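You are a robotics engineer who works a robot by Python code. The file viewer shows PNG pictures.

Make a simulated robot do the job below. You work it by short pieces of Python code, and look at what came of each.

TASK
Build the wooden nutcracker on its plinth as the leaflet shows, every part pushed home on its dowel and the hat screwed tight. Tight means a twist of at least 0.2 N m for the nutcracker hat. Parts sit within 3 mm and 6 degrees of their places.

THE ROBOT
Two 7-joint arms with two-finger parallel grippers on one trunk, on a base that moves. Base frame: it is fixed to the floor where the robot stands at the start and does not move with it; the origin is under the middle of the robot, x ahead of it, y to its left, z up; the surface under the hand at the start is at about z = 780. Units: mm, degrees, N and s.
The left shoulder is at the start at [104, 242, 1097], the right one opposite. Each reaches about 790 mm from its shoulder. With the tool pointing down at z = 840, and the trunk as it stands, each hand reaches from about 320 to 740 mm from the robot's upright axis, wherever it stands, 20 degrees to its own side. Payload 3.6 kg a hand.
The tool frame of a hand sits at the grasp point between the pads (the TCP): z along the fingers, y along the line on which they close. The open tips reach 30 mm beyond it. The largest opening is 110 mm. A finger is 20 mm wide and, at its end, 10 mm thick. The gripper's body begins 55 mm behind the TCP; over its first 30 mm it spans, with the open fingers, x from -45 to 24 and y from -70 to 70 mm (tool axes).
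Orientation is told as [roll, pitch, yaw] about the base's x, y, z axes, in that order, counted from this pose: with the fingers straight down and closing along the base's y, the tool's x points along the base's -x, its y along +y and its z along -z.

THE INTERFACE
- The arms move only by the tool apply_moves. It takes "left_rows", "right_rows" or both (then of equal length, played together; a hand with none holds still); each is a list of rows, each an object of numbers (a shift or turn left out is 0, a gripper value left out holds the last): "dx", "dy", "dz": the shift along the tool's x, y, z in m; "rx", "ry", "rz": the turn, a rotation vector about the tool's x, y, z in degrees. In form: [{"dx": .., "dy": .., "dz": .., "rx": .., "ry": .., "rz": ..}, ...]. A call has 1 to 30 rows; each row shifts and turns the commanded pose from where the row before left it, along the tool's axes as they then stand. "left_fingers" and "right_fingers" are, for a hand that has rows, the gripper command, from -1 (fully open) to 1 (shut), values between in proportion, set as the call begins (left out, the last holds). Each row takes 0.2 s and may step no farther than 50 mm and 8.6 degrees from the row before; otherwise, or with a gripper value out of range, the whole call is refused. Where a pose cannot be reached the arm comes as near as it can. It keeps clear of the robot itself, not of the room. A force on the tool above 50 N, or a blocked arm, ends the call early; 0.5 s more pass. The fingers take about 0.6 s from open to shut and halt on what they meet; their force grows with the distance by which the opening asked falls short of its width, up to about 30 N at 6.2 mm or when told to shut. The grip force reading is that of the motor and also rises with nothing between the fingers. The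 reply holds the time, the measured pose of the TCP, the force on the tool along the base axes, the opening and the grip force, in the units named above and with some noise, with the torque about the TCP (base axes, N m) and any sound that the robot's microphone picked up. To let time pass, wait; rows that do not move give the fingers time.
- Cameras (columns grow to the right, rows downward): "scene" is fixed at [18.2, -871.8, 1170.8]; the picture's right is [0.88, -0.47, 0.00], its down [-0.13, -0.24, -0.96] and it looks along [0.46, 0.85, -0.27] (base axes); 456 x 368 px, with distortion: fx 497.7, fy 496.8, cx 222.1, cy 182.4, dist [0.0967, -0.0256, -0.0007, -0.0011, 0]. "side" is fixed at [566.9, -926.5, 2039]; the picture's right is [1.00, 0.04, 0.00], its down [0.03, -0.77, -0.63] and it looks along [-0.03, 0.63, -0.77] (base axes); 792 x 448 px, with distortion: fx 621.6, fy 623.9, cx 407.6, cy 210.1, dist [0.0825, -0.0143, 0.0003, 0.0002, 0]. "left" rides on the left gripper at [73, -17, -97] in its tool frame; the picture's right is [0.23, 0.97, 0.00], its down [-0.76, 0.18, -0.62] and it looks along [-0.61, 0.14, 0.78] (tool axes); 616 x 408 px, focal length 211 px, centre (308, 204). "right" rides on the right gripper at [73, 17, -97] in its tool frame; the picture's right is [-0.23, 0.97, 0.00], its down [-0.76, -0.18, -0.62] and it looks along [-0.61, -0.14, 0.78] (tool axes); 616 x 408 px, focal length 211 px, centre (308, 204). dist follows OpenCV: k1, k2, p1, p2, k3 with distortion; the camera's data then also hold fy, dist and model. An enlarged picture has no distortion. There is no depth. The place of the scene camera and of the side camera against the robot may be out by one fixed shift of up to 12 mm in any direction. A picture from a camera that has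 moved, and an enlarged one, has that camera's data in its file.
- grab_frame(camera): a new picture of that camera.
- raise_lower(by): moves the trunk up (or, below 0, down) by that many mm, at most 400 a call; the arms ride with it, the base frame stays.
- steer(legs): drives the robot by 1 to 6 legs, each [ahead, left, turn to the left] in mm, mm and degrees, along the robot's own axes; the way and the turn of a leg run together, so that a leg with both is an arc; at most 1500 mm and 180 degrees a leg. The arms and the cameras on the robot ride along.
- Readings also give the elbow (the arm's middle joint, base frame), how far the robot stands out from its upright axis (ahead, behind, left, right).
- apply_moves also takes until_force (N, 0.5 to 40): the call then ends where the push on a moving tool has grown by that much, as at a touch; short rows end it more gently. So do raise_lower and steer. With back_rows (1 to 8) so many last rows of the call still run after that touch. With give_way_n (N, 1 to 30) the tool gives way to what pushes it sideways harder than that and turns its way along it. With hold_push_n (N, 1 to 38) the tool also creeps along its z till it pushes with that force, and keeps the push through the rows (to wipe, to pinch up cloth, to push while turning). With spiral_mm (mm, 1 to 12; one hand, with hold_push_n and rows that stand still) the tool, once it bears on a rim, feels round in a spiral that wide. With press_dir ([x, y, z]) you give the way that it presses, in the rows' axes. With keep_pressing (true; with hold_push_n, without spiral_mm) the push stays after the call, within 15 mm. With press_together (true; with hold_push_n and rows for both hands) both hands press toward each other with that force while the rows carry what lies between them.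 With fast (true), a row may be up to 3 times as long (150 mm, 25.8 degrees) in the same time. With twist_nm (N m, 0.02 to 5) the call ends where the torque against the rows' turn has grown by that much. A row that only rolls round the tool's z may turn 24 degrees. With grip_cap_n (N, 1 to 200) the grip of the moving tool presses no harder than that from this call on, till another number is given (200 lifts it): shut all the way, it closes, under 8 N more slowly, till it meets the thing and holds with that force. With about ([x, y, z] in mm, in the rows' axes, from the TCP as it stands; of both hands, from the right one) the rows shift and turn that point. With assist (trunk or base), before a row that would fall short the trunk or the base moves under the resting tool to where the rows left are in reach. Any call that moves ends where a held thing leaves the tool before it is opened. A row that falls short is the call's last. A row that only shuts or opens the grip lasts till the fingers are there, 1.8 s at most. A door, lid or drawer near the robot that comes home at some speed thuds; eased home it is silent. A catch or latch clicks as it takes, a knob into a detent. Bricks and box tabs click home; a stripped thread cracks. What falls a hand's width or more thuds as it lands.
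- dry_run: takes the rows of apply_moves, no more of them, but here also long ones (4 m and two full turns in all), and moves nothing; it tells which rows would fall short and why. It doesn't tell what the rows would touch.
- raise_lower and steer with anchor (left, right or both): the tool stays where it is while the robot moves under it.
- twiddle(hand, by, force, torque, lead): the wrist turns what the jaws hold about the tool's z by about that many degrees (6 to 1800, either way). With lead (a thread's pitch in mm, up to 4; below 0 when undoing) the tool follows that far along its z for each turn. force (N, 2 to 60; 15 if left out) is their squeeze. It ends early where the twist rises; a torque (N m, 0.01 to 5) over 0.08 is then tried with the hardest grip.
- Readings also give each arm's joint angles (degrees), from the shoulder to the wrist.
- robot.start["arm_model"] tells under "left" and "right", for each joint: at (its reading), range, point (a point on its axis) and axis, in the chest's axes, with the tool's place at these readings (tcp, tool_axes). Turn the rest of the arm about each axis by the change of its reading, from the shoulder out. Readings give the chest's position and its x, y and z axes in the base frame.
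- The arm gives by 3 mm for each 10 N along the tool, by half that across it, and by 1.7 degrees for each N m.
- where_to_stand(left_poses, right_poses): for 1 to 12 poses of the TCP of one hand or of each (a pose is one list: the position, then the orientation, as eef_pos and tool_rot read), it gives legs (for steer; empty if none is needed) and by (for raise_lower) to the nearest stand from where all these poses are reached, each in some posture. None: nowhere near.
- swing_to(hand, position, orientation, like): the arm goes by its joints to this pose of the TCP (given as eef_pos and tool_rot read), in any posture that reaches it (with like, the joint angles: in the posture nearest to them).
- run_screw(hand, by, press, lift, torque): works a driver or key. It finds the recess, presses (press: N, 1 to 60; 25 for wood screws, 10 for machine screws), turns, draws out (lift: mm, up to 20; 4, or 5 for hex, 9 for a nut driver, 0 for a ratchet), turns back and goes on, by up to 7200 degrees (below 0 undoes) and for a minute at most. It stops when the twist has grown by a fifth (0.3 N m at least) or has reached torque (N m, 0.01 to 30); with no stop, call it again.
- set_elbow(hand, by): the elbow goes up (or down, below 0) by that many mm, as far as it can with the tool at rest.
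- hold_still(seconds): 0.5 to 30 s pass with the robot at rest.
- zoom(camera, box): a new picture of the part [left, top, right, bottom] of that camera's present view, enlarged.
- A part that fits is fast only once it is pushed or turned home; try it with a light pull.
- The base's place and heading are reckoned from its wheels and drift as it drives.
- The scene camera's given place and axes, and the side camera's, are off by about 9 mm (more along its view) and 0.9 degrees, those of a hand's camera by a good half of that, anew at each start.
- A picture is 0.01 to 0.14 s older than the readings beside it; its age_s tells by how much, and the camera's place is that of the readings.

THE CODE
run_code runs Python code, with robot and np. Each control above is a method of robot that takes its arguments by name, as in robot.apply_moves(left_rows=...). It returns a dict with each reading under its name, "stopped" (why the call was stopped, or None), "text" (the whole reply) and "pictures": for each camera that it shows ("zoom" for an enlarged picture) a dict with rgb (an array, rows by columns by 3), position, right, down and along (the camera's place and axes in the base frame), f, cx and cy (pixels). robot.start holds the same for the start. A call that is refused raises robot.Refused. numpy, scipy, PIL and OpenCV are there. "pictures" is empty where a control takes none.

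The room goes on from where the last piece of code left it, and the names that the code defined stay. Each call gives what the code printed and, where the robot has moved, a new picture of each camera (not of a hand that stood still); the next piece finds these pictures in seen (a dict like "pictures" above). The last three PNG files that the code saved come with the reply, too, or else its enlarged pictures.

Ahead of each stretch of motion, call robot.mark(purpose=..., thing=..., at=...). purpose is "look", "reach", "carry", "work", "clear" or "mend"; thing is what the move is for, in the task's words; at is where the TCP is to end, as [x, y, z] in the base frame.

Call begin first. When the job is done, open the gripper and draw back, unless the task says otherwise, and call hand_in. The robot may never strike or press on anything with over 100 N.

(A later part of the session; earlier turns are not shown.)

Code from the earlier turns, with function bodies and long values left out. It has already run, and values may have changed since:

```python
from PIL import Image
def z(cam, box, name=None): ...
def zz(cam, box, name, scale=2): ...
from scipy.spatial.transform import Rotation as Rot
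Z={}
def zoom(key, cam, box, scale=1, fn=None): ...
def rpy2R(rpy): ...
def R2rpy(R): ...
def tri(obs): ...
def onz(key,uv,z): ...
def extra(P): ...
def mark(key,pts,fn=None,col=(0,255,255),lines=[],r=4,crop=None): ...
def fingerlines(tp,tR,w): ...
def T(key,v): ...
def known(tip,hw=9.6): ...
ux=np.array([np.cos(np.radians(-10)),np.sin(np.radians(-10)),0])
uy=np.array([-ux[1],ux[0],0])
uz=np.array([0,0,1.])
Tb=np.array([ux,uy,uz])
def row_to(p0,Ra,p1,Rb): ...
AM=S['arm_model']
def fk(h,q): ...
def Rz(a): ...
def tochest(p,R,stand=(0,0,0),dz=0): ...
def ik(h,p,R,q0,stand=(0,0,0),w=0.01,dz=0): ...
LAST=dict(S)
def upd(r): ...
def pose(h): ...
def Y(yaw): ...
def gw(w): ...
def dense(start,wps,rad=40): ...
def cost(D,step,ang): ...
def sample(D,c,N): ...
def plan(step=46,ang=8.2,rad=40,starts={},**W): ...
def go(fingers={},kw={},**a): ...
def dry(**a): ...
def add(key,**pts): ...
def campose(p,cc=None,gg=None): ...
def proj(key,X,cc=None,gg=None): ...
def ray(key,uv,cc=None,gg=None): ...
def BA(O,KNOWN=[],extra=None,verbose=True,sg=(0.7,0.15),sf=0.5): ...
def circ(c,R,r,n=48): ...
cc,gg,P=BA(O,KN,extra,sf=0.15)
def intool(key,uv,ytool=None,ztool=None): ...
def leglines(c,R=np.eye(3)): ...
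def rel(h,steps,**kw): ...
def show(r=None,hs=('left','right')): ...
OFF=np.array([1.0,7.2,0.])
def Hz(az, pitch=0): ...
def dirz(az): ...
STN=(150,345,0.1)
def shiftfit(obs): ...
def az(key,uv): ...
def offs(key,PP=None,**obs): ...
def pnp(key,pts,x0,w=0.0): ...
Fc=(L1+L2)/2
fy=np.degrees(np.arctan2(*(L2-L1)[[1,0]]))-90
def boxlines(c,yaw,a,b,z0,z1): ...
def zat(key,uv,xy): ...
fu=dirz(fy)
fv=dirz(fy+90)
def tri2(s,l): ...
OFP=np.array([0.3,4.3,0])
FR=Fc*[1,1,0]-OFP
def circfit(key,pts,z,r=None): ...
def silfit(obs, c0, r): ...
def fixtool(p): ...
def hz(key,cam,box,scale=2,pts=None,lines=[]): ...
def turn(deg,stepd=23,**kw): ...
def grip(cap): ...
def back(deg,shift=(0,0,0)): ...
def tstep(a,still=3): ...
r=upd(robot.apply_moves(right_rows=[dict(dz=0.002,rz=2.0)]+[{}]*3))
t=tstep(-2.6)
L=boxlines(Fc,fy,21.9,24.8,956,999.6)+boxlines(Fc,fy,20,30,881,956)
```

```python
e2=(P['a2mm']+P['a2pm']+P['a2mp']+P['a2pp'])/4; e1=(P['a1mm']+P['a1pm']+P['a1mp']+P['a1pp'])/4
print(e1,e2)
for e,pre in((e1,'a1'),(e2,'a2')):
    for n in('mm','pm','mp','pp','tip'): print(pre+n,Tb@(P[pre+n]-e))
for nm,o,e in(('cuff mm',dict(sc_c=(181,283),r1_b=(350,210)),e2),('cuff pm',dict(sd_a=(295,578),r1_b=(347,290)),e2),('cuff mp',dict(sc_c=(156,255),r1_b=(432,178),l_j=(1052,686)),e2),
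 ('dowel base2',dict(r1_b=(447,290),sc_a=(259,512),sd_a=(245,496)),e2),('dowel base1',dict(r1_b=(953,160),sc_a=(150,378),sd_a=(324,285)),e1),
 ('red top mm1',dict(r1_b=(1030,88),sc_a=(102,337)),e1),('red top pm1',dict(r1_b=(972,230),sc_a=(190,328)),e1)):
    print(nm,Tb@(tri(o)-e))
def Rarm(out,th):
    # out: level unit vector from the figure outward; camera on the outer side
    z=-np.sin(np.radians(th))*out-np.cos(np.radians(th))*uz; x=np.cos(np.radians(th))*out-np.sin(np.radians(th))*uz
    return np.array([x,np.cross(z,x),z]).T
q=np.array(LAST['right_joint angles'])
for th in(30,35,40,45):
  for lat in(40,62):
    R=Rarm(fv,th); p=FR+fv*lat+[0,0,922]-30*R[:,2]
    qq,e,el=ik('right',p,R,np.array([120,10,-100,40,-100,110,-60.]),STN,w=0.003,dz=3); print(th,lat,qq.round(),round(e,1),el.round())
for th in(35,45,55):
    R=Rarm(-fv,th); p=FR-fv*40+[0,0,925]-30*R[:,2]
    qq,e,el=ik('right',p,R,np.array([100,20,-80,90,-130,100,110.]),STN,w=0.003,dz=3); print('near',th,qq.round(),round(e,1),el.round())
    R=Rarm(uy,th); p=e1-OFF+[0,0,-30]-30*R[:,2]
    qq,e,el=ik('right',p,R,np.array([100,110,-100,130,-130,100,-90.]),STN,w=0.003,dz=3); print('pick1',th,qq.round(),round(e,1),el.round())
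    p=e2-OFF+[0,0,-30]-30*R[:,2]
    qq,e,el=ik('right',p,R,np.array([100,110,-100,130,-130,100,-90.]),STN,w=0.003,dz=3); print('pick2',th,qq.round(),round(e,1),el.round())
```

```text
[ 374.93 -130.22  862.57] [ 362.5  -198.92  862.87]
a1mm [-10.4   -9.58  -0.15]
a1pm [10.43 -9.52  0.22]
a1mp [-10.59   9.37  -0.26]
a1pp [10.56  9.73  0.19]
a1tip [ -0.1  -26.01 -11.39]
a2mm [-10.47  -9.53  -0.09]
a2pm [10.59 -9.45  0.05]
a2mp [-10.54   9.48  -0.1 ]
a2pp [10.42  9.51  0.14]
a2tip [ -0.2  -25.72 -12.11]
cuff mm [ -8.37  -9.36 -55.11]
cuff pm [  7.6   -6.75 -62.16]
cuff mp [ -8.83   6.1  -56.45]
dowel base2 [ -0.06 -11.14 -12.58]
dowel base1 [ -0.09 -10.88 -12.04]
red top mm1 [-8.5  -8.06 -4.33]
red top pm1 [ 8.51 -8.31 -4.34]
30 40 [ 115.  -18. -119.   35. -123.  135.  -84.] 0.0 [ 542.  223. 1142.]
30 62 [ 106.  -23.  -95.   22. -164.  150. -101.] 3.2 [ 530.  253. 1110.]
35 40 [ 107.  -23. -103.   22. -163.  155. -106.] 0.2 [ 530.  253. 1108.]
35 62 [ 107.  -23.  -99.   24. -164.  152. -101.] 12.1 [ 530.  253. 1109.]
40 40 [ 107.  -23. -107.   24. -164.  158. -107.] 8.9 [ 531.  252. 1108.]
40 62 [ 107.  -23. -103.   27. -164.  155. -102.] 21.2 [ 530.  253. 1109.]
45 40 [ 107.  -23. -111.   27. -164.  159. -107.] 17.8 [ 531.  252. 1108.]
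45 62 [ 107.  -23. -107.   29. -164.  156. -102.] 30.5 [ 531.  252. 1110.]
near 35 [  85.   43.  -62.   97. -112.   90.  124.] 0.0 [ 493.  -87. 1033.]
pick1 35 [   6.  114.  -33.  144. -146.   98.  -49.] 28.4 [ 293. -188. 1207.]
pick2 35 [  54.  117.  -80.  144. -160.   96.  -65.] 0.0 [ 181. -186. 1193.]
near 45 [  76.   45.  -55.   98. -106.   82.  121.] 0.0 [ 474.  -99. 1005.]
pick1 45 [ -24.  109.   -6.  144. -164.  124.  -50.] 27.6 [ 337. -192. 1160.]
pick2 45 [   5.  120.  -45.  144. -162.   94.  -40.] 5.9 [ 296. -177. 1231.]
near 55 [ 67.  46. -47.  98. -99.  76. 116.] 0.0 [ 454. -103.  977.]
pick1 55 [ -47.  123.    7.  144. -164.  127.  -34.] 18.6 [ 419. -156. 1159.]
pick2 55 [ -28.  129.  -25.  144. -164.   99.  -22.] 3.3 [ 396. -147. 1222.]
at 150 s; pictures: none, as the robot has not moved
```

```python
def marg(h,q):
    rg=np.array(AM[h]['range']); m=np.minimum(q-rg[:,0],rg[:,1]-q); return int(m.min()),int(m.argmin())+1
pl,Rl=pose('left')
for dv in(100,140,180):
  for du in(0,):
    st=(150+du*ux[0]+dv*uy[0],345+du*ux[1]+dv*uy[1],0.1); print('== dv',dv,np.round(st))
    qq,e,el=ik('left',pl,Rl,np.array(LAST['left_joint angles']),st,w=0.01,dz=3); print('left',qq.round(),round(e,1),el.round(),marg('left',qq))
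    for th in(45,):
        for nm,R,tip,q0 in(('far',Rarm(fv,th),FR+fv*40+[0,0,928],[120,10,-100,50,-100,110,-60.]),('far out',Rarm(fv,th),FR+fv*65+[0,0,928],[120,10,-100,50,-100,110,-60.]),('near',Rarm(-fv,th),FR-fv*40+[0,0,928],[90,40,-70,100,-120,100,110.]),
            ('pick1',Rarm(uy,th),e1-OFF+[0,0,-28],[90,110,-90,130,-150,100,-70.]),('pick2',Rarm(uy,th),e2-OFF+[0,0,-28],[90,110,-90,130,-150,100,-70.])):
            qq,e,el=ik('right',tip-30*R[:,2],R,np.array(q0),st,w=0.003,dz=3); print(nm,th,qq.round(),round(e,1),el.round(),marg('right',qq))
```

```text
== dv 100 [167. 443.   0.]
left [  63.  -10.  -91.   85.  -10. -101.  118.] 0.0 [499. 602. 901.] (12, 2)
far 45 [ 121.   -8. -130.   57. -123.  138.  -81.] 0.0 [ 569.  266. 1175.] (15, 2)
far out 45 [ 119.  -13. -131.   49. -125.  141.  -86.] 0.0 [ 566.  294. 1161.] (10, 2)
near 45 [ 74.  59. -53.  98. -95.  85. 107.] 0.0 [ 438.  -52. 1026.] (45, 4)
pick1 45 [  14.  121.  -56.  142. -164.   88.  -42.] 0.0 [ 289.  -77. 1241.] (0, 5)
pick2 45 [  41.  121.  -79.  131. -164.   82.  -59.] 0.0 [ 216.  -81. 1221.] (0, 5)
== dv 140 [174. 483.   0.]
left [ 62. -18. -91.  75. -10. -99. 119.] 0.0 [494. 602. 909.] (4, 2)
far 45 [ 124.   -0. -130.   67. -122.  134.  -75.] 0.0 [ 578.  266. 1190.] (17, 3)
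far out 45 [ 122.   -5. -130.   61. -122.  136.  -78.] 0.0 [ 578.  291. 1181.] (17, 3)
near 45 [ 74.  64. -54.  96. -91.  86. 101.] 0.0 [ 425.  -28. 1037.] (47, 4)
pick1 45 [  28.  121.  -69.  136. -164.   84.  -50.] 0.0 [ 256.  -40. 1235.] (0, 5)
pick2 45 [  49.  121.  -85.  124. -162.   77.  -65.] 0.0 [ 202.  -40. 1212.] (2, 5)
== dv 180 [181. 522.   0.]
left [ 60. -23. -90.  69. -15. -93. 117.] 10.4 [486. 616. 910.] (0, 2)
far 45 [ 126.    7. -130.   76. -123.  131.  -72.] 0.0 [ 582.  267. 1200.] (16, 3)
far out 45 [ 125.    2. -130.   71. -122.  132.  -74.] 0.0 [ 585.  291. 1194.] (17, 3)
near 45 [ 75.  69. -55.  94. -87.  88.  93.] 0.0 [ 414.    0. 1048.] (50, 4)
pick1 45 [  45.  121.  -81.  129. -164.   81.  -61.] 0.0 [ 221.   -2. 1217.] (0, 5)
pick2 45 [  54.  121.  -89.  116. -158.   71.  -70.] 0.0 [ 199.   -1. 1203.] (5, 5)
at 150 s; pictures: none, as the robot has not moved
```

```python
def drylist(h,pts,sh=np.zeros(3),sub=2):
    pp=pose(h); rows=[]
    for w in pts:
        w=(np.array(w[0])-sh,w[1]); rows.append(row_to(pp[0],pp[1],w[0],w[1])); pp=w
    print(robot.dry_run(**{h+'_rows':rows})['text'])
pr,Rr=pose('right')
for dv in(120,):
  for th in(35,40,45):
    sh=dv*uy
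    def pk(e): R=Rarm(uy,th); return (e-OFF+[0,0,-28]-30*R[:,2],R)
    p1=pk(e1);p2=pk(e2)
    Rn=Rarm(-fv,th); pn=FR-fv*62+[0,0,928]-30*Rn[:,2]
    Rfar=Rarm(fv,th); pf=FR+fv*62+[0,0,928]-30*Rfar[:,2]
    seq=[(pr+[0,0,70]+sh,Rr),(np.array([560,80,1060.])+sh*.5,Y(-140)),(p1[0]+[0,0,70],p1[1]),p1,(p1[0]+[0,0,70],p1[1]),(np.array([540,20,1000.]),Y(-190)),(pn-40*fv+[0,0,10],Rn),(pn,Rn),(pn+22*fv,Rn),(pn-60*Rn[:,2],Rn),(np.array([540,20,1000.]),Y(-190)),(p2[0]+[0,0,70],p2[1]),p2,(p2[0]+[0,0,70],p2[1])]
    print(dv,th); drylist('right',seq,sh)
    drylist('right',[(pr+[0,0,70]+sh,Rr),(np.array([560,80,1060.])+sh*.5,Y(-140)),(p2[0]+[0,0,70],p2[1]),p2,(p2[0]+[0,0,90],p2[1]),(np.array([560,100,1090.]),Rarm(uy,15)),(pf+[-40,-20,190],Rarm(fv,th-10)),(pf+20*fv+[0,0,100],Rfar),(pf,Rfar),(pf-22*fv,Rfar)],sh)
```

```text
120 35
every row is in reach
right hand would fall short: row 7, 8, 9, 10 (row 7: joint 2, 6 at its end (1 is at the shoulder); short by 100.0 mm and 3.0 degrees; another posture of the arm reaches the last pose; with assist the robot looks for a place from which the rows are in reach)
120 40
every row is in reach
right hand would fall short: row 7, 8, 9, 10 (row 7: joint 2, 6 at its end (1 is at the shoulder); short by 110.0 mm and 6.0 degrees; another posture of the arm reaches the last pose; with assist the robot looks for a place from which the rows are in reach)
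120 45
right hand would fall short: row 3, 4, 5, 6 (row 3: joint 1, 6 at its end (1 is at the shoulder); short by 208.0 mm and 36.0 degrees; another posture of the arm reaches the last pose; with assist the robot looks for a place from which the rows are in reach)
right hand would fall short: row 3, 4, 5, 6 (row 3: joint 1, 6 at its end (1 is at the shoulder); short by 271.0 mm and 39.0 degrees; another posture of the arm reaches the last pose; with assist the robot looks for a place from which the rows are in reach)
at 150 s; pictures: scene, side
```

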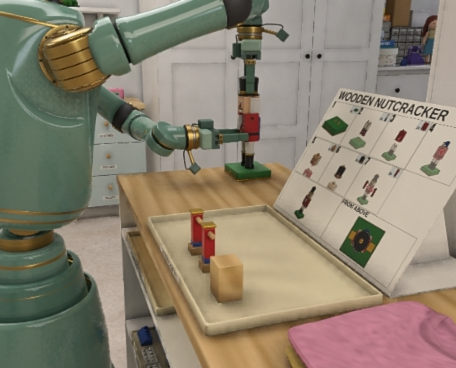

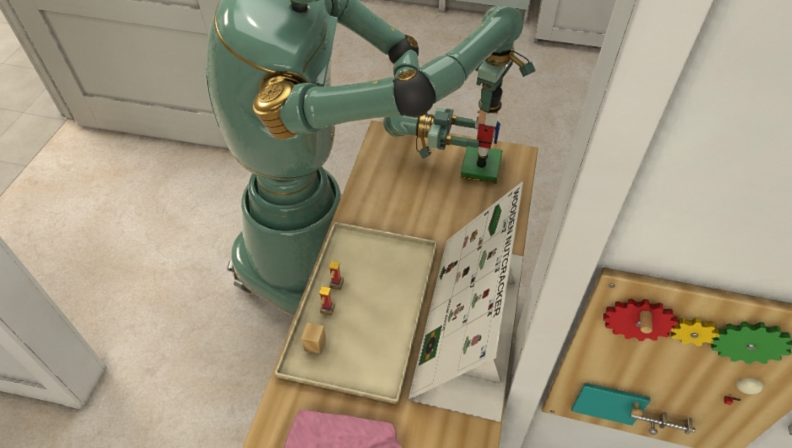

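```python
def tipp(tip,R): return (np.array(tip,float)-30*R[:,2],R)
for dv in(100,120):
  for th in(35,40):
    sh=dv*uy
    def pk(e): R=Rarm(uy,th); return (e-OFF+[0,0,-28]-30*R[:,2],R)
    p2=pk(e2); Rfar=Rarm(fv,th)
    print(dv,th)
    drylist('right',[(pr+[0,0,70]+sh,Rr),(np.array([560,80,1060.])+sh*.5,Y(-140)),(p2[0]+[0,0,70],p2[1]),p2,(p2[0]+[0,0,90],p2[1]),
      tipp(FR-140*fu-230*fv+[0,0,1000],Rarm(fv,15)),tipp(FR-95*fu-60*fv+[0,0,1025],Rarm(fv,20)),tipp(FR-85*fu+50*fv+[0,0,1020],Rarm(fv,th-8)),tipp(FR-20*fu+80*fv+[0,0,985],Rfar),tipp(FR+62*fv+[0,0,928],Rfar),tipp(FR+40*fv+[0,0,928],Rfar)],sh)
```

```text
100 35
right hand would fall short: row 8, 9, 10, 11 (row 8: joint 2 at its end (1 is at the shoulder); short by 101.0 mm and 7.0 degrees; another posture of the arm reaches the last pose; with assist the robot looks for a place from which the rows are in reach)
100 40
right hand would fall short: row 8, 9, 10, 11 (row 8: joint 2 at its end (1 is at the shoulder); short by 105.0 mm and 11.0 degrees; another posture of the arm reaches the last pose; with assist the robot looks for a place from which the rows are in reach)
120 35
right hand would fall short: row 8, 9, 10, 11 (row 8: joint 2 at its end (1 is at the shoulder); short by 84.0 mm and 6.0 degrees; another posture of the arm reaches the last pose; with assist the robot looks for a place from which the rows are in reach)
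120 40
right hand would fall short: row 8, 9, 10, 11 (row 8: joint 2, 6 at its end (1 is at the shoulder); short by 89.0 mm and 9.0 degrees; another posture of the arm reaches the last pose; with assist the robot looks for a place from which the rows are in reach)
at 150 s; pictures: scene, side
```

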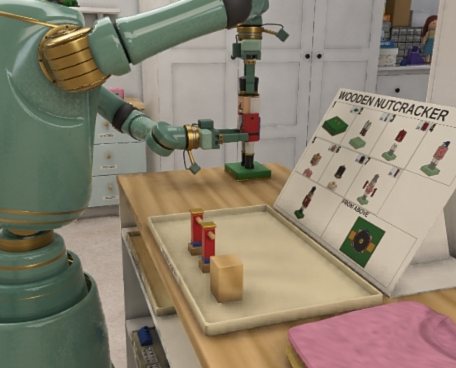

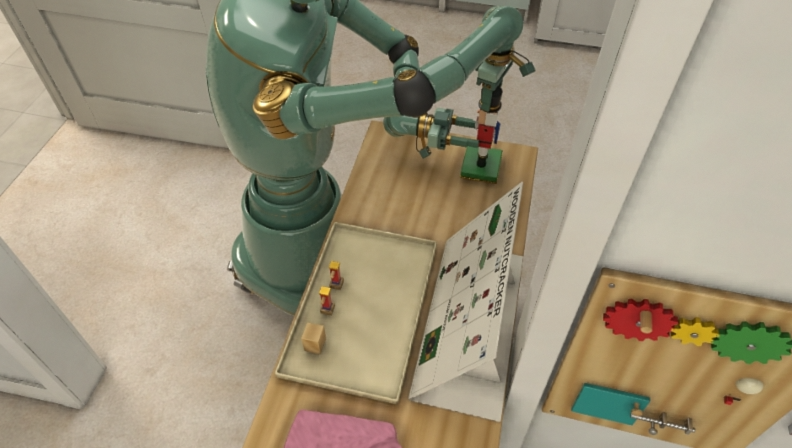

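```python
dv=120; sh=dv*uy
def far(th): 
    Rfar=Rarm(fv,th)
    return [tipp(FR-95*fu-60*fv+[0,0,1025],Rarm(fv,15)),tipp(FR-85*fu+50*fv+[0,0,1020],Rarm(fv,th-10)),tipp(FR-20*fu+80*fv+[0,0,985],Rfar),tipp(FR+62*fv+[0,0,928],Rfar),tipp(FR+40*fv+[0,0,928],Rfar)]
for th in(30,35,40):
    def pk(e): R=Rarm(uy,th); return (e-OFF+[0,0,-28]-30*R[:,2],R)
    p2=pk(e2)
    print(th,'no pick'); drylist('right',[(pr+[0,0,70]+sh,Rr),(np.array([560,80,1060.])+sh*.5,Y(-100))]+far(th),sh)
    print(th,'pick'); drylist('right',[(pr+[0,0,70]+sh,Rr),(np.array([560,80,1060.])+sh*.5,Y(-140)),(p2[0]+[0,0,70],p2[1]),p2,(p2[0]+[0,0,70],p2[1]),(np.array([480,-90,930.]),Y(-100)),(np.array([560,60,980.]),Y(-100))]+far(th),sh)
```

```text
30 no pick
every row is in reach
30 pick
every row is in reach
35 no pick
every row is in reach
35 pick
every row is in reach
40 no pick
every row is in reach
40 pick
every row is in reach
at 150 s; pictures: scene, side
```

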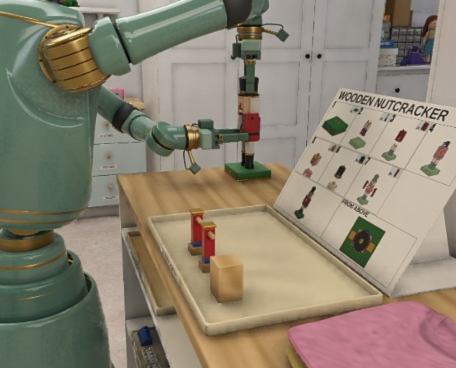

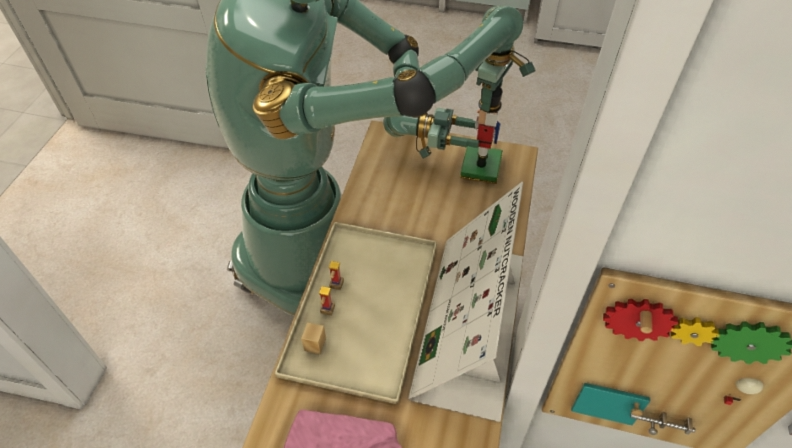

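```python
print(pose('left'),pose('right'))
print(list(P.keys()))
print(LAST.keys())
```

```text
(array([685.1, 276.9, 897.3]), array([[ 0.  ,  0.19,  0.98],
       [-0.  ,  0.98, -0.19],
       [-1.  , -0.  ,  0.  ]])) (array([ 726.4,  268.7, 1041.8]), array([[ 0.9 , -0.44, -0.  ],
       [-0.44, -0.9 ,  0.  ],
       [-0.  ,  0.  , -1.  ]]))
['D1', 'D2', 'star', 'rim_mm', 'rim_mp', 'rim_pm', 'legA', 'legB', 'knob', 'B1', 'B2', 'bFL', 'bBL', 'bFR', 'bBR', 'bFL0', 'bFR0', 'bBL0', 'sFL', 'sFR', 'sFL0', 'sFR0', 'holeL', 'stud', 'hFp', 'hFm', 'hBm', 'hBp', 'hFm0', 'a1mm', 'a1pm', 'a1mp', 'a1pp', 'a1tip', 'a2mm', 'a2pm', 'a2mp', 'a2pp', 'a2tip', 'jFm', 'jFp', 'jRm', 'jRp', 'jBm', 'jBp', 'jCm', 'jCp', 'beardm', 'beardp', 'kFm', 'kBm', 'kFp', 'kBp', 'kFm0']
dict_keys(['stopped', 'text', 'time', 'left_eef_pos', 'left_tool_rot', 'left_ft_force', 'left_ft_torque', 'left_grip_width', 'left_finger_force', 'left_joint angles', 'left_elbow', 'right_eef_pos', 'right_tool_rot', 'right_ft_force', 'right_ft_torque', 'right_grip_width', 'right_finger_force', 'right_joint angles', 'right_elbow', 'trunk travel left (down, up)', 'robot x, y, heading', 'stands out', 'chest position', 'chest axes', 'pictures', 'arm_model', "left joints allow a turn about the tool's z of", "right joints allow a turn about the tool's z of", 'left_mean force', 'right_mean force', 'heard', 'stopped in row 8 (left hand)', 'stopped in row 9 (right hand)', 'stopped in row 8 (right hand)', 'stopped in row 12 (right hand)', 'stopped in row 10 (right hand)', 'stopped in row 6 (right hand)'])
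at 150 s; pictures: none, as the robot has not moved
```

```python
for n in ['a1mm','a1pm','a1mp','a1pp','a1tip','a2mm','a2pm','a2mp','a2pp','a2tip','holeL']: print(n,P[n])
print(ux,uy,fu,fv,FR,OFF,OFP)
a=hz('s0','side',[0,0,792,448],1)
b=hz('s1','scene',[0,0,456,368],1)
Image.fromarray(a['rgb']).save('s0.png'); Image.fromarray(b['rgb']).save('s1.png')
```

```text
a1mm [ 363.02 -137.85  862.42]
a1pm [ 383.55 -141.4   862.79]
a1mp [ 366.13 -119.15  862.31]
a1pp [ 387.02 -122.47  862.77]
a1tip [ 370.31 -155.82  851.18]
a2mm [ 350.53 -206.49  862.78]
a2pm [ 371.28 -210.07  862.92]
a2mp [ 353.77 -187.76  862.77]
a2pp [ 374.41 -191.37  863.  ]
a2tip [ 357.83 -224.22  850.75]
holeL [ 462.59 -226.91  846.4 ]
[ 0.98 -0.17  0.  ] [0.17 0.98 0.  ] [ 0.98 -0.18  0.  ] [0.18 0.98 0.  ] [726.62 269.75   0.  ] [1.  7.2 0. ] [0.3 4.3 0. ]
at 150 s; pictures: s0.png, s1.png
```

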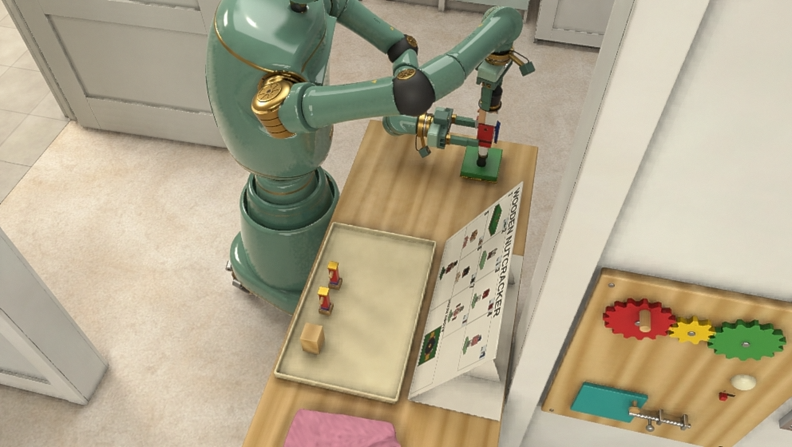

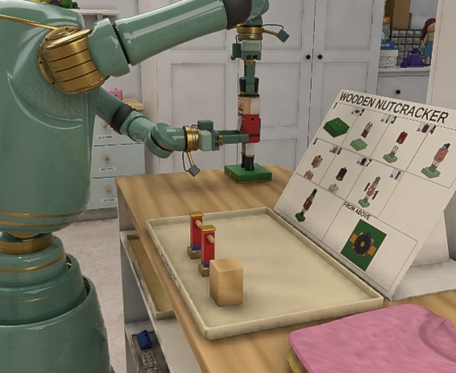

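```python
a=hz('s2','scene',[170,205,240,285],2)
b=hz('s3','scene',[290,130,456,300],2)
c=hz('s4','side',[410,190,530,400],2)
```

```text
at 150 s; pictures: s2.png, s3.png, s4.png
```

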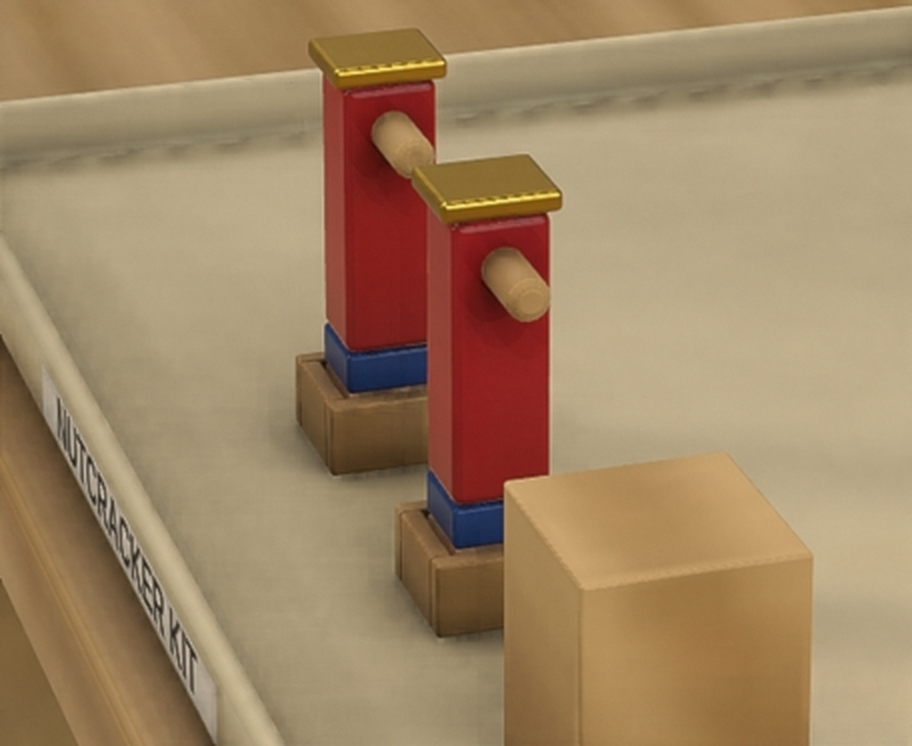

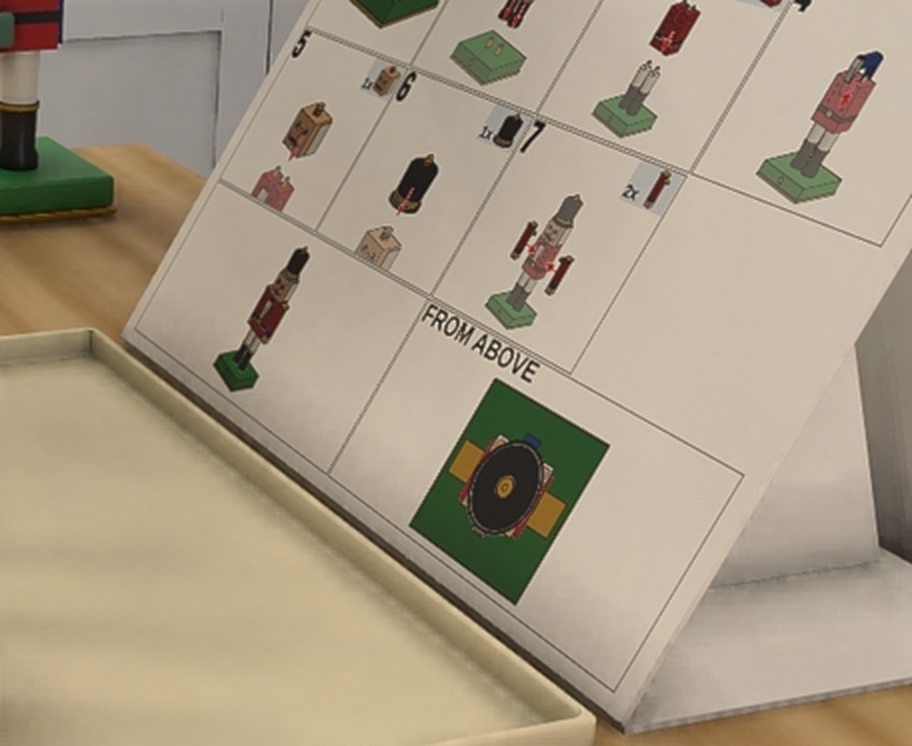

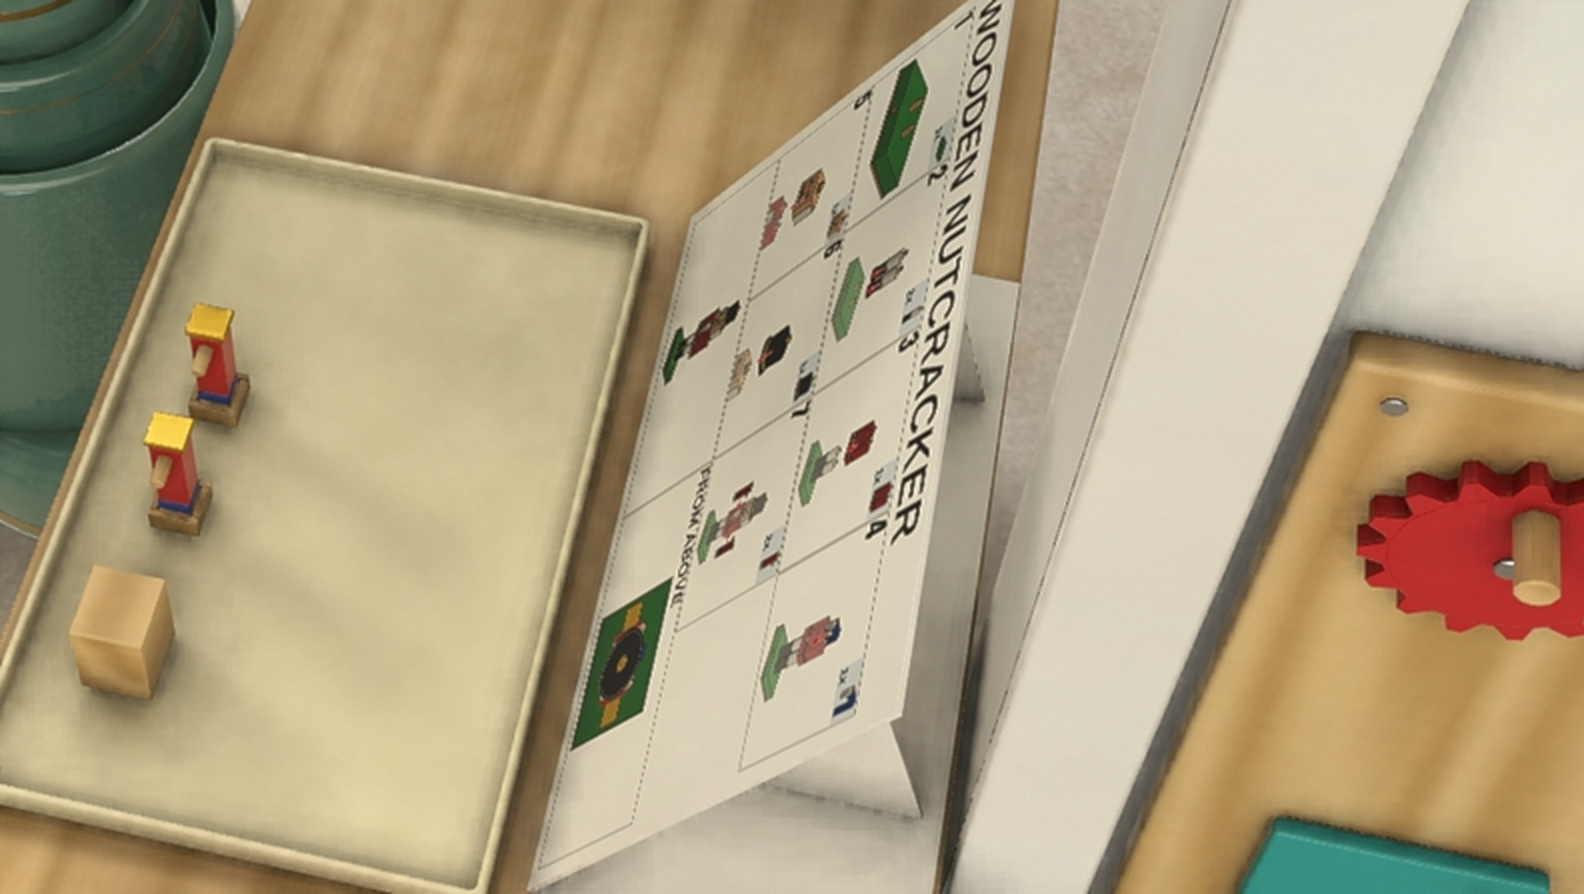

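```python
p,R=pose('right'); print(LAST['right_joint angles'],LAST['right_grip_width'])
W=[(p+[0,0,75],R),(np.array([640,170,1125.]),Y(140)),(np.array([520,30,1040.]),Y(-260+0))]
print(Rot.from_matrix(Y(100)).as_rotvec(), Rarm(uy,0), Y(-100), Y(80))
dry(right=[(p+[0,0,75],R),(np.array([640,170,1125.]),Y(154)),(np.array([520,30,1040.]),Y(-130))])
dry(right=[(p+[0,0,75],R),(np.array([640,170,1125.]),Y(154)),(np.array([520,30,1040.]),Y(-130)),(np.array([430,-30,990.]),Rarm(uy,25))])
```

```text
[123.9, 15.0, -100.9, 71.7, -105.5, 111.8, 44.5] 51.0
[ 2.41 -2.02  0.  ] [[ 0.17  0.98 -0.  ]
 [ 0.98 -0.17 -0.  ]
 [ 0.    0.   -1.  ]] [[ 0.17  0.98  0.  ]
 [ 0.98 -0.17  0.  ]
 [ 0.    0.   -1.  ]] [[-0.17 -0.98  0.  ]
 [-0.98  0.17  0.  ]
 [ 0.    0.   -1.  ]]
16 every row is in reach
20 right hand would fall short: row 18, 19, 20 (row 18: joint 4 at its end (1 is at the shoulder); short by 9.0 mm and 3.0 degrees; the last pose is in reach with the trunk moved by -150.0 mm; with assist the robot looks for a place from which the rows are in reach)
at 150 s; pictures: scene, side
```

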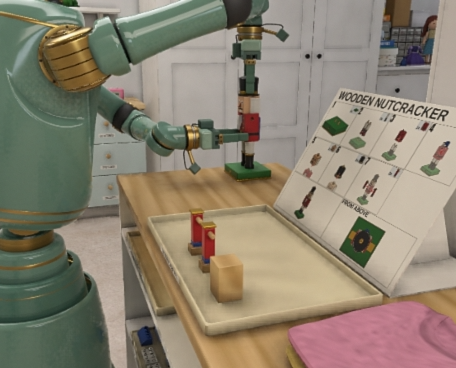

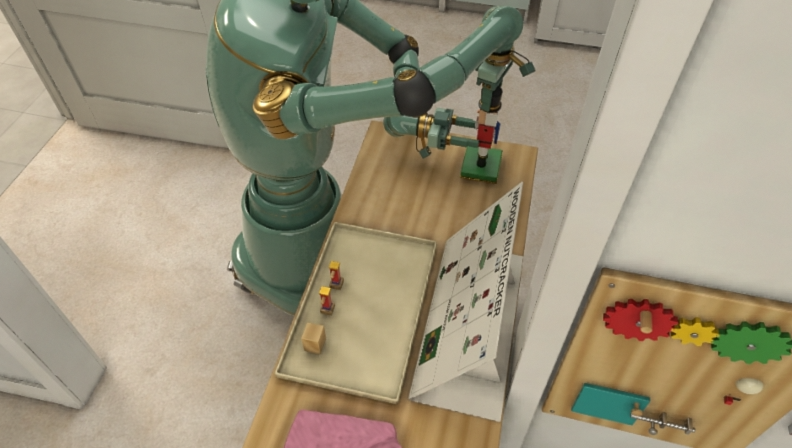

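```python
p,R=pose('right')
robot.mark(purpose='clear',thing='nutcracker hat',at=[float(p[0]),float(p[1]),float(p[2]+75)])
r=upd(robot.apply_moves(right_rows=[{}],right_fingers=gw(72),grip_cap_n=200)); show(r)
if LAST['right_grip_width']>64:
    p,R=pose('right')
    robot.mark(purpose='reach',thing='first arm',at=[520,30,1040])
    go(right=[(p+[0,0,80],R),(np.array([640,170,1125.]),Y(165)),(np.array([520,30,1040.]),Y(-130))],rad=25)
    show(None,['left'])
```

```text
left [685.1, 277.0, 897.3] [-161.6, -89.8, 150.7] F [-1.3, -0.4, 2.1] T [-0.02, -0.06, -0.01] w 60.0 30.1 q [64, 8, -91, 102, -9, -99, 120]
right [727.0, 269.2, 1040.1] [0.0, -0.1, 154.2] F [0.4, 0.8, 0.2] T [-0.03, 0.0, -0.01] w 72.4 0.1 q [124, 15, -101, 72, -106, 112, 44]
right [519.5, 31.6, 1041.0] [-0.2, 0.1, -130.0] F [0.9, -0.5, -0.4] T [0.04, -0.01, -0.03] w 72.4 0.1 q [147, 74, -110, 130, -109, 124, -37]
left [685.2, 277.0, 897.3] [-162.4, -89.6, 151.6] F [-1.5, 0.1, 2.4] T [0.04, -0.04, -0.04] w 60.0 30.1 q [64, 8, -90, 103, -8, -100, 118]
at 154 s; pictures: scene, right, left, side
```

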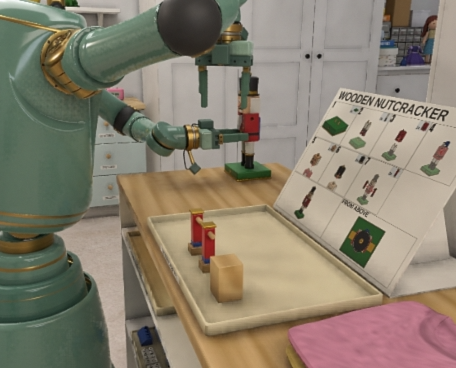

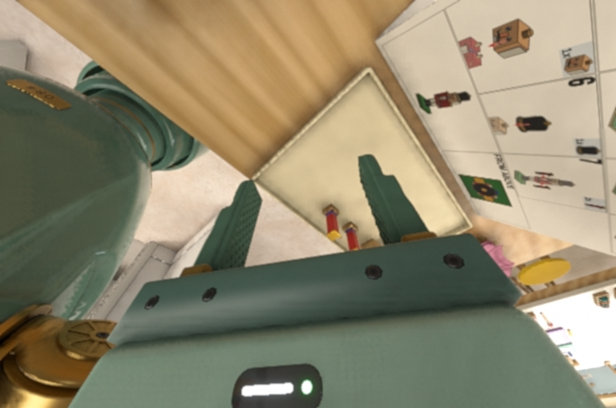

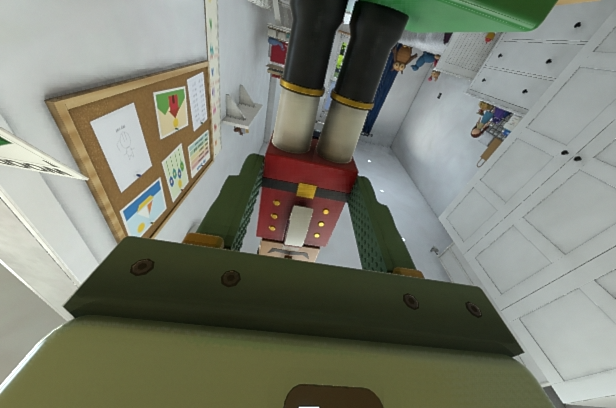

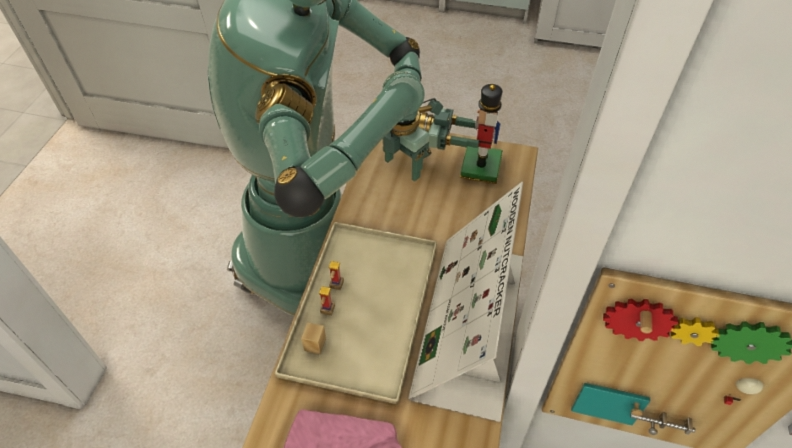

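```python
hz('l_pre','left',[230,120,390,280],1)
hz('sd_pre','side',[420,70,552,190],1)
hz('sc_pre','scene',[212,70,288,190],1)
print(LAST['robot x, y, heading'],LAST['stands out'])
robot.mark(purpose='reach',thing='first arm',at=[520,30,1040])
r=upd(robot.apply_moves(left_rows=[{}],left_fingers=gw(84))); show(r)
hz('l_pre2','left',[230,120,390,280],1)
hz('sd_pre2','side',[420,70,552,190],1)
hz('sc_pre2','scene',[212,70,288,190],1)
h=np.radians(LAST['robot x, y, heading'][2]); d=120*uy[:2]
leg=[float(np.cos(h)*d[0]+np.sin(h)*d[1]),float(-np.sin(h)*d[0]+np.cos(h)*d[1]),0]
r=upd(robot.steer(legs=[leg],anchor='both')); show(r); print(LAST['robot x, y, heading'],LAST['chest position'])
hz('l_post','left',[230,120,390,280],1)
hz('sd_post','side',[420,70,552,190],1)
hz('sc_post','scene',[212,70,288,190],1)
def sbs(keys,fn):
    ims=[Image.fromarray(Z[k]['rgb']) for k in keys]; im=Image.new('RGB',(sum(i.width for i in ims),ims[0].height)); x=0
    for i in ims: im.paste(i,(x,0)); x+=i.width
    im.save(fn)
sbs(['l_pre2','l_post'],'c1.png'); sbs(['sd_pre2','sd_post'],'c2.png'); sbs(['sc_pre2','sc_post'],'c3.png')
```

```text
[149.9, 344.8, 0.1] [573.0, 320.0, 313.0, 602.0]
left [685.1, 276.8, 896.1] [-162.4, -89.6, 151.6] F [0.3, 1.0, 0.4] T [0.02, 0.02, 0.02] w 83.9 0.1 q [64, 8, -91, 103, -8, -100, 118]
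right [519.8, 31.8, 1041.0] [-0.4, -0.1, -130.1] F [0.0, -0.1, -0.8] T [0.01, 0.02, -0.02] w 72.4 0.1 q [147, 74, -110, 130, -109, 124, -37]
STOPPED: stopped in leg 1: the robot was blocked (the scanner: something stands in the base's way); the commanded pose is now the measured one
  >> stops so far: 1
left [685.2, 276.2, 897.8] [-162.6, -89.7, 151.8] F [-0.2, -0.1, 0.0] T [0.0, 0.02, -0.04] w 83.9 0.1 q [64, 0, -90, 96, -8, -101, 118]
right [519.7, 28.9, 1041.1] [-0.4, -0.1, -130.1] F [-0.3, 0.7, 0.5] T [0.0, -0.01, -0.02] w 72.4 0.1 q [151, 82, -112, 128, -118, 134, -51]
[159.8, 387.9, 0.0] [241.2, 388.4, 1103.5]
at 158 s; pictures: scene, left, side, c1.png, c2.png, c3.png
```

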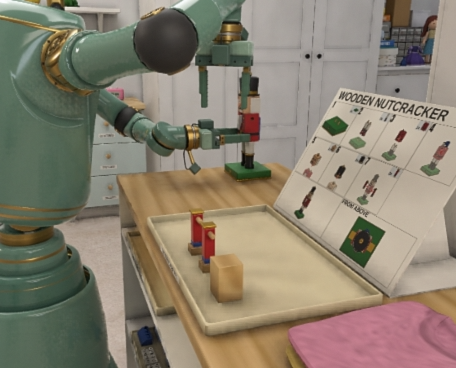

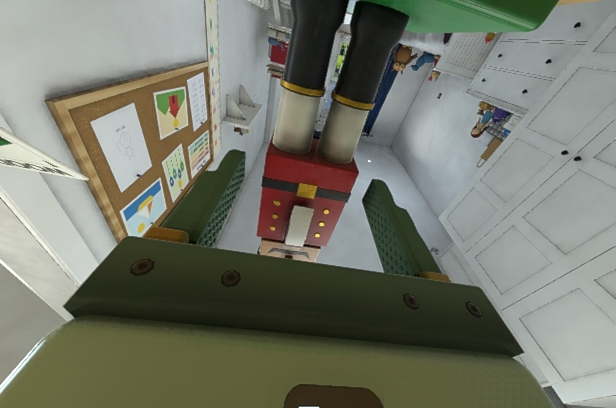

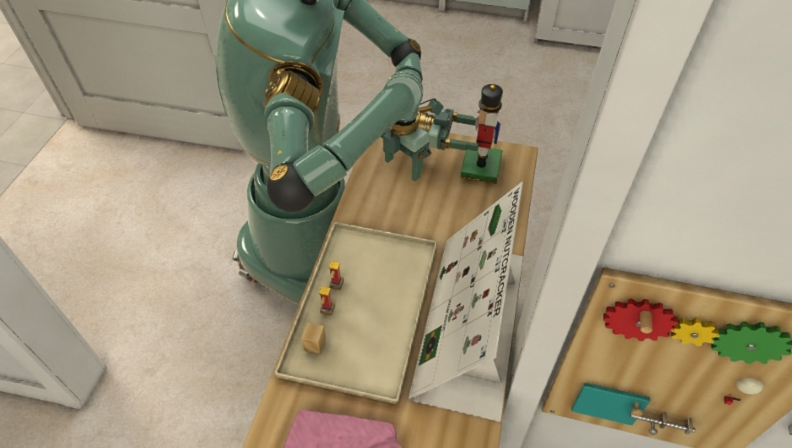

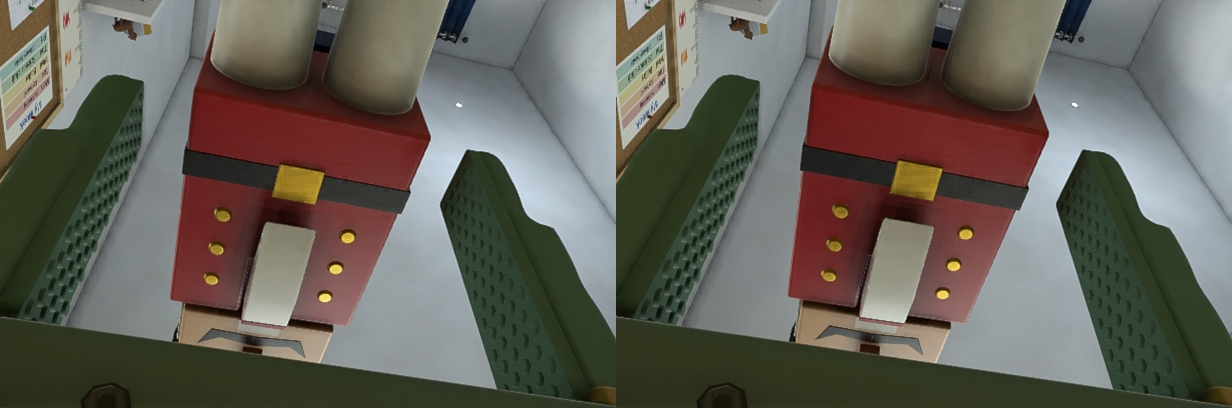

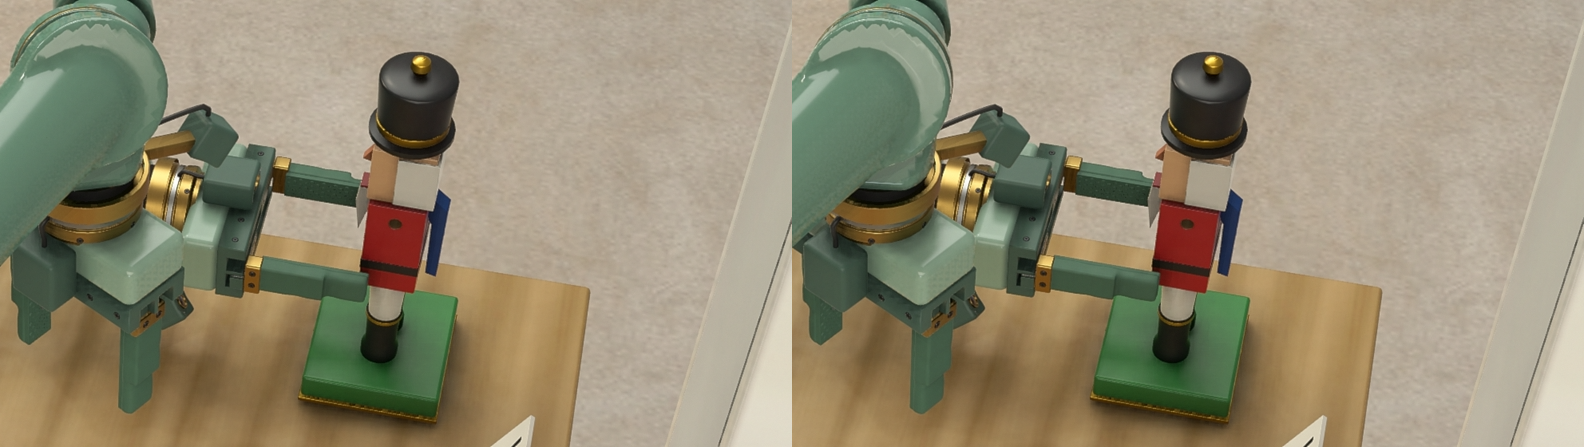

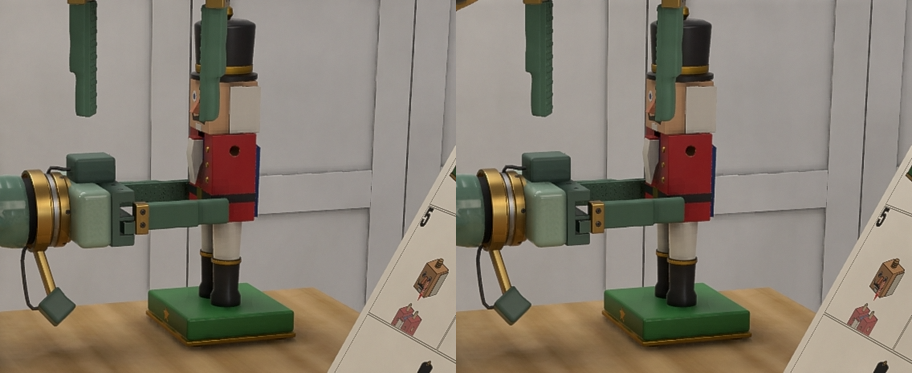

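```python
hz('b1','side',[200,90,440,330],2)
hz('b2','scene',[0,160,250,368],2)
Z['sd0']=dict(seen['side']); 
hz('s0','side',[0,0,792,448],1,)
for uv in [(243,447),(372,121),(537,146),(330,222),(350,170)]: print(uv,onz('s0',uv,780))
for uv in [(232,262),(240,240),(262,285),(296,302),(250,275)]: print(uv,onz('s0',uv,150))
print(robot.start.keys()); print(robot.start['stands out'])
```

```text
(243, 447) [ 237.67 -513.11  780.  ]
(372, 121) [413.8  436.44 780.  ]
(537, 146) [887.16 360.37 780.  ]
(330, 222) [338.29  56.81 780.  ]
(350, 170) [370.13 238.8  780.  ]
(232, 262) [-107.58  344.52  150.  ]
(240, 240) [-100.01  444.08  150.  ]
(262, 285) [ 19.43 253.17 150.  ]
(296, 302) [149.75 190.88 150.  ]
(250, 275) [-31.25 292.48 150.  ]
dict_keys(['stopped', 'text', 'time', 'left_eef_pos', 'left_tool_rot', 'left_ft_force', 'left_ft_torque', 'left_grip_width', 'left_finger_force', 'left_joint angles', 'left_elbow', 'right_eef_pos', 'right_tool_rot', 'right_ft_force', 'right_ft_torque', 'right_grip_width', 'right_finger_force', 'right_joint angles', 'right_elbow', 'trunk travel left (down, up)', 'robot x, y, heading', 'stands out', 'chest position', 'chest axes', 'pictures', 'arm_model'])
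[479.0, 276.0, 474.0, 524.0]
at 158 s; pictures: b1.png, b2.png, s0.png
```

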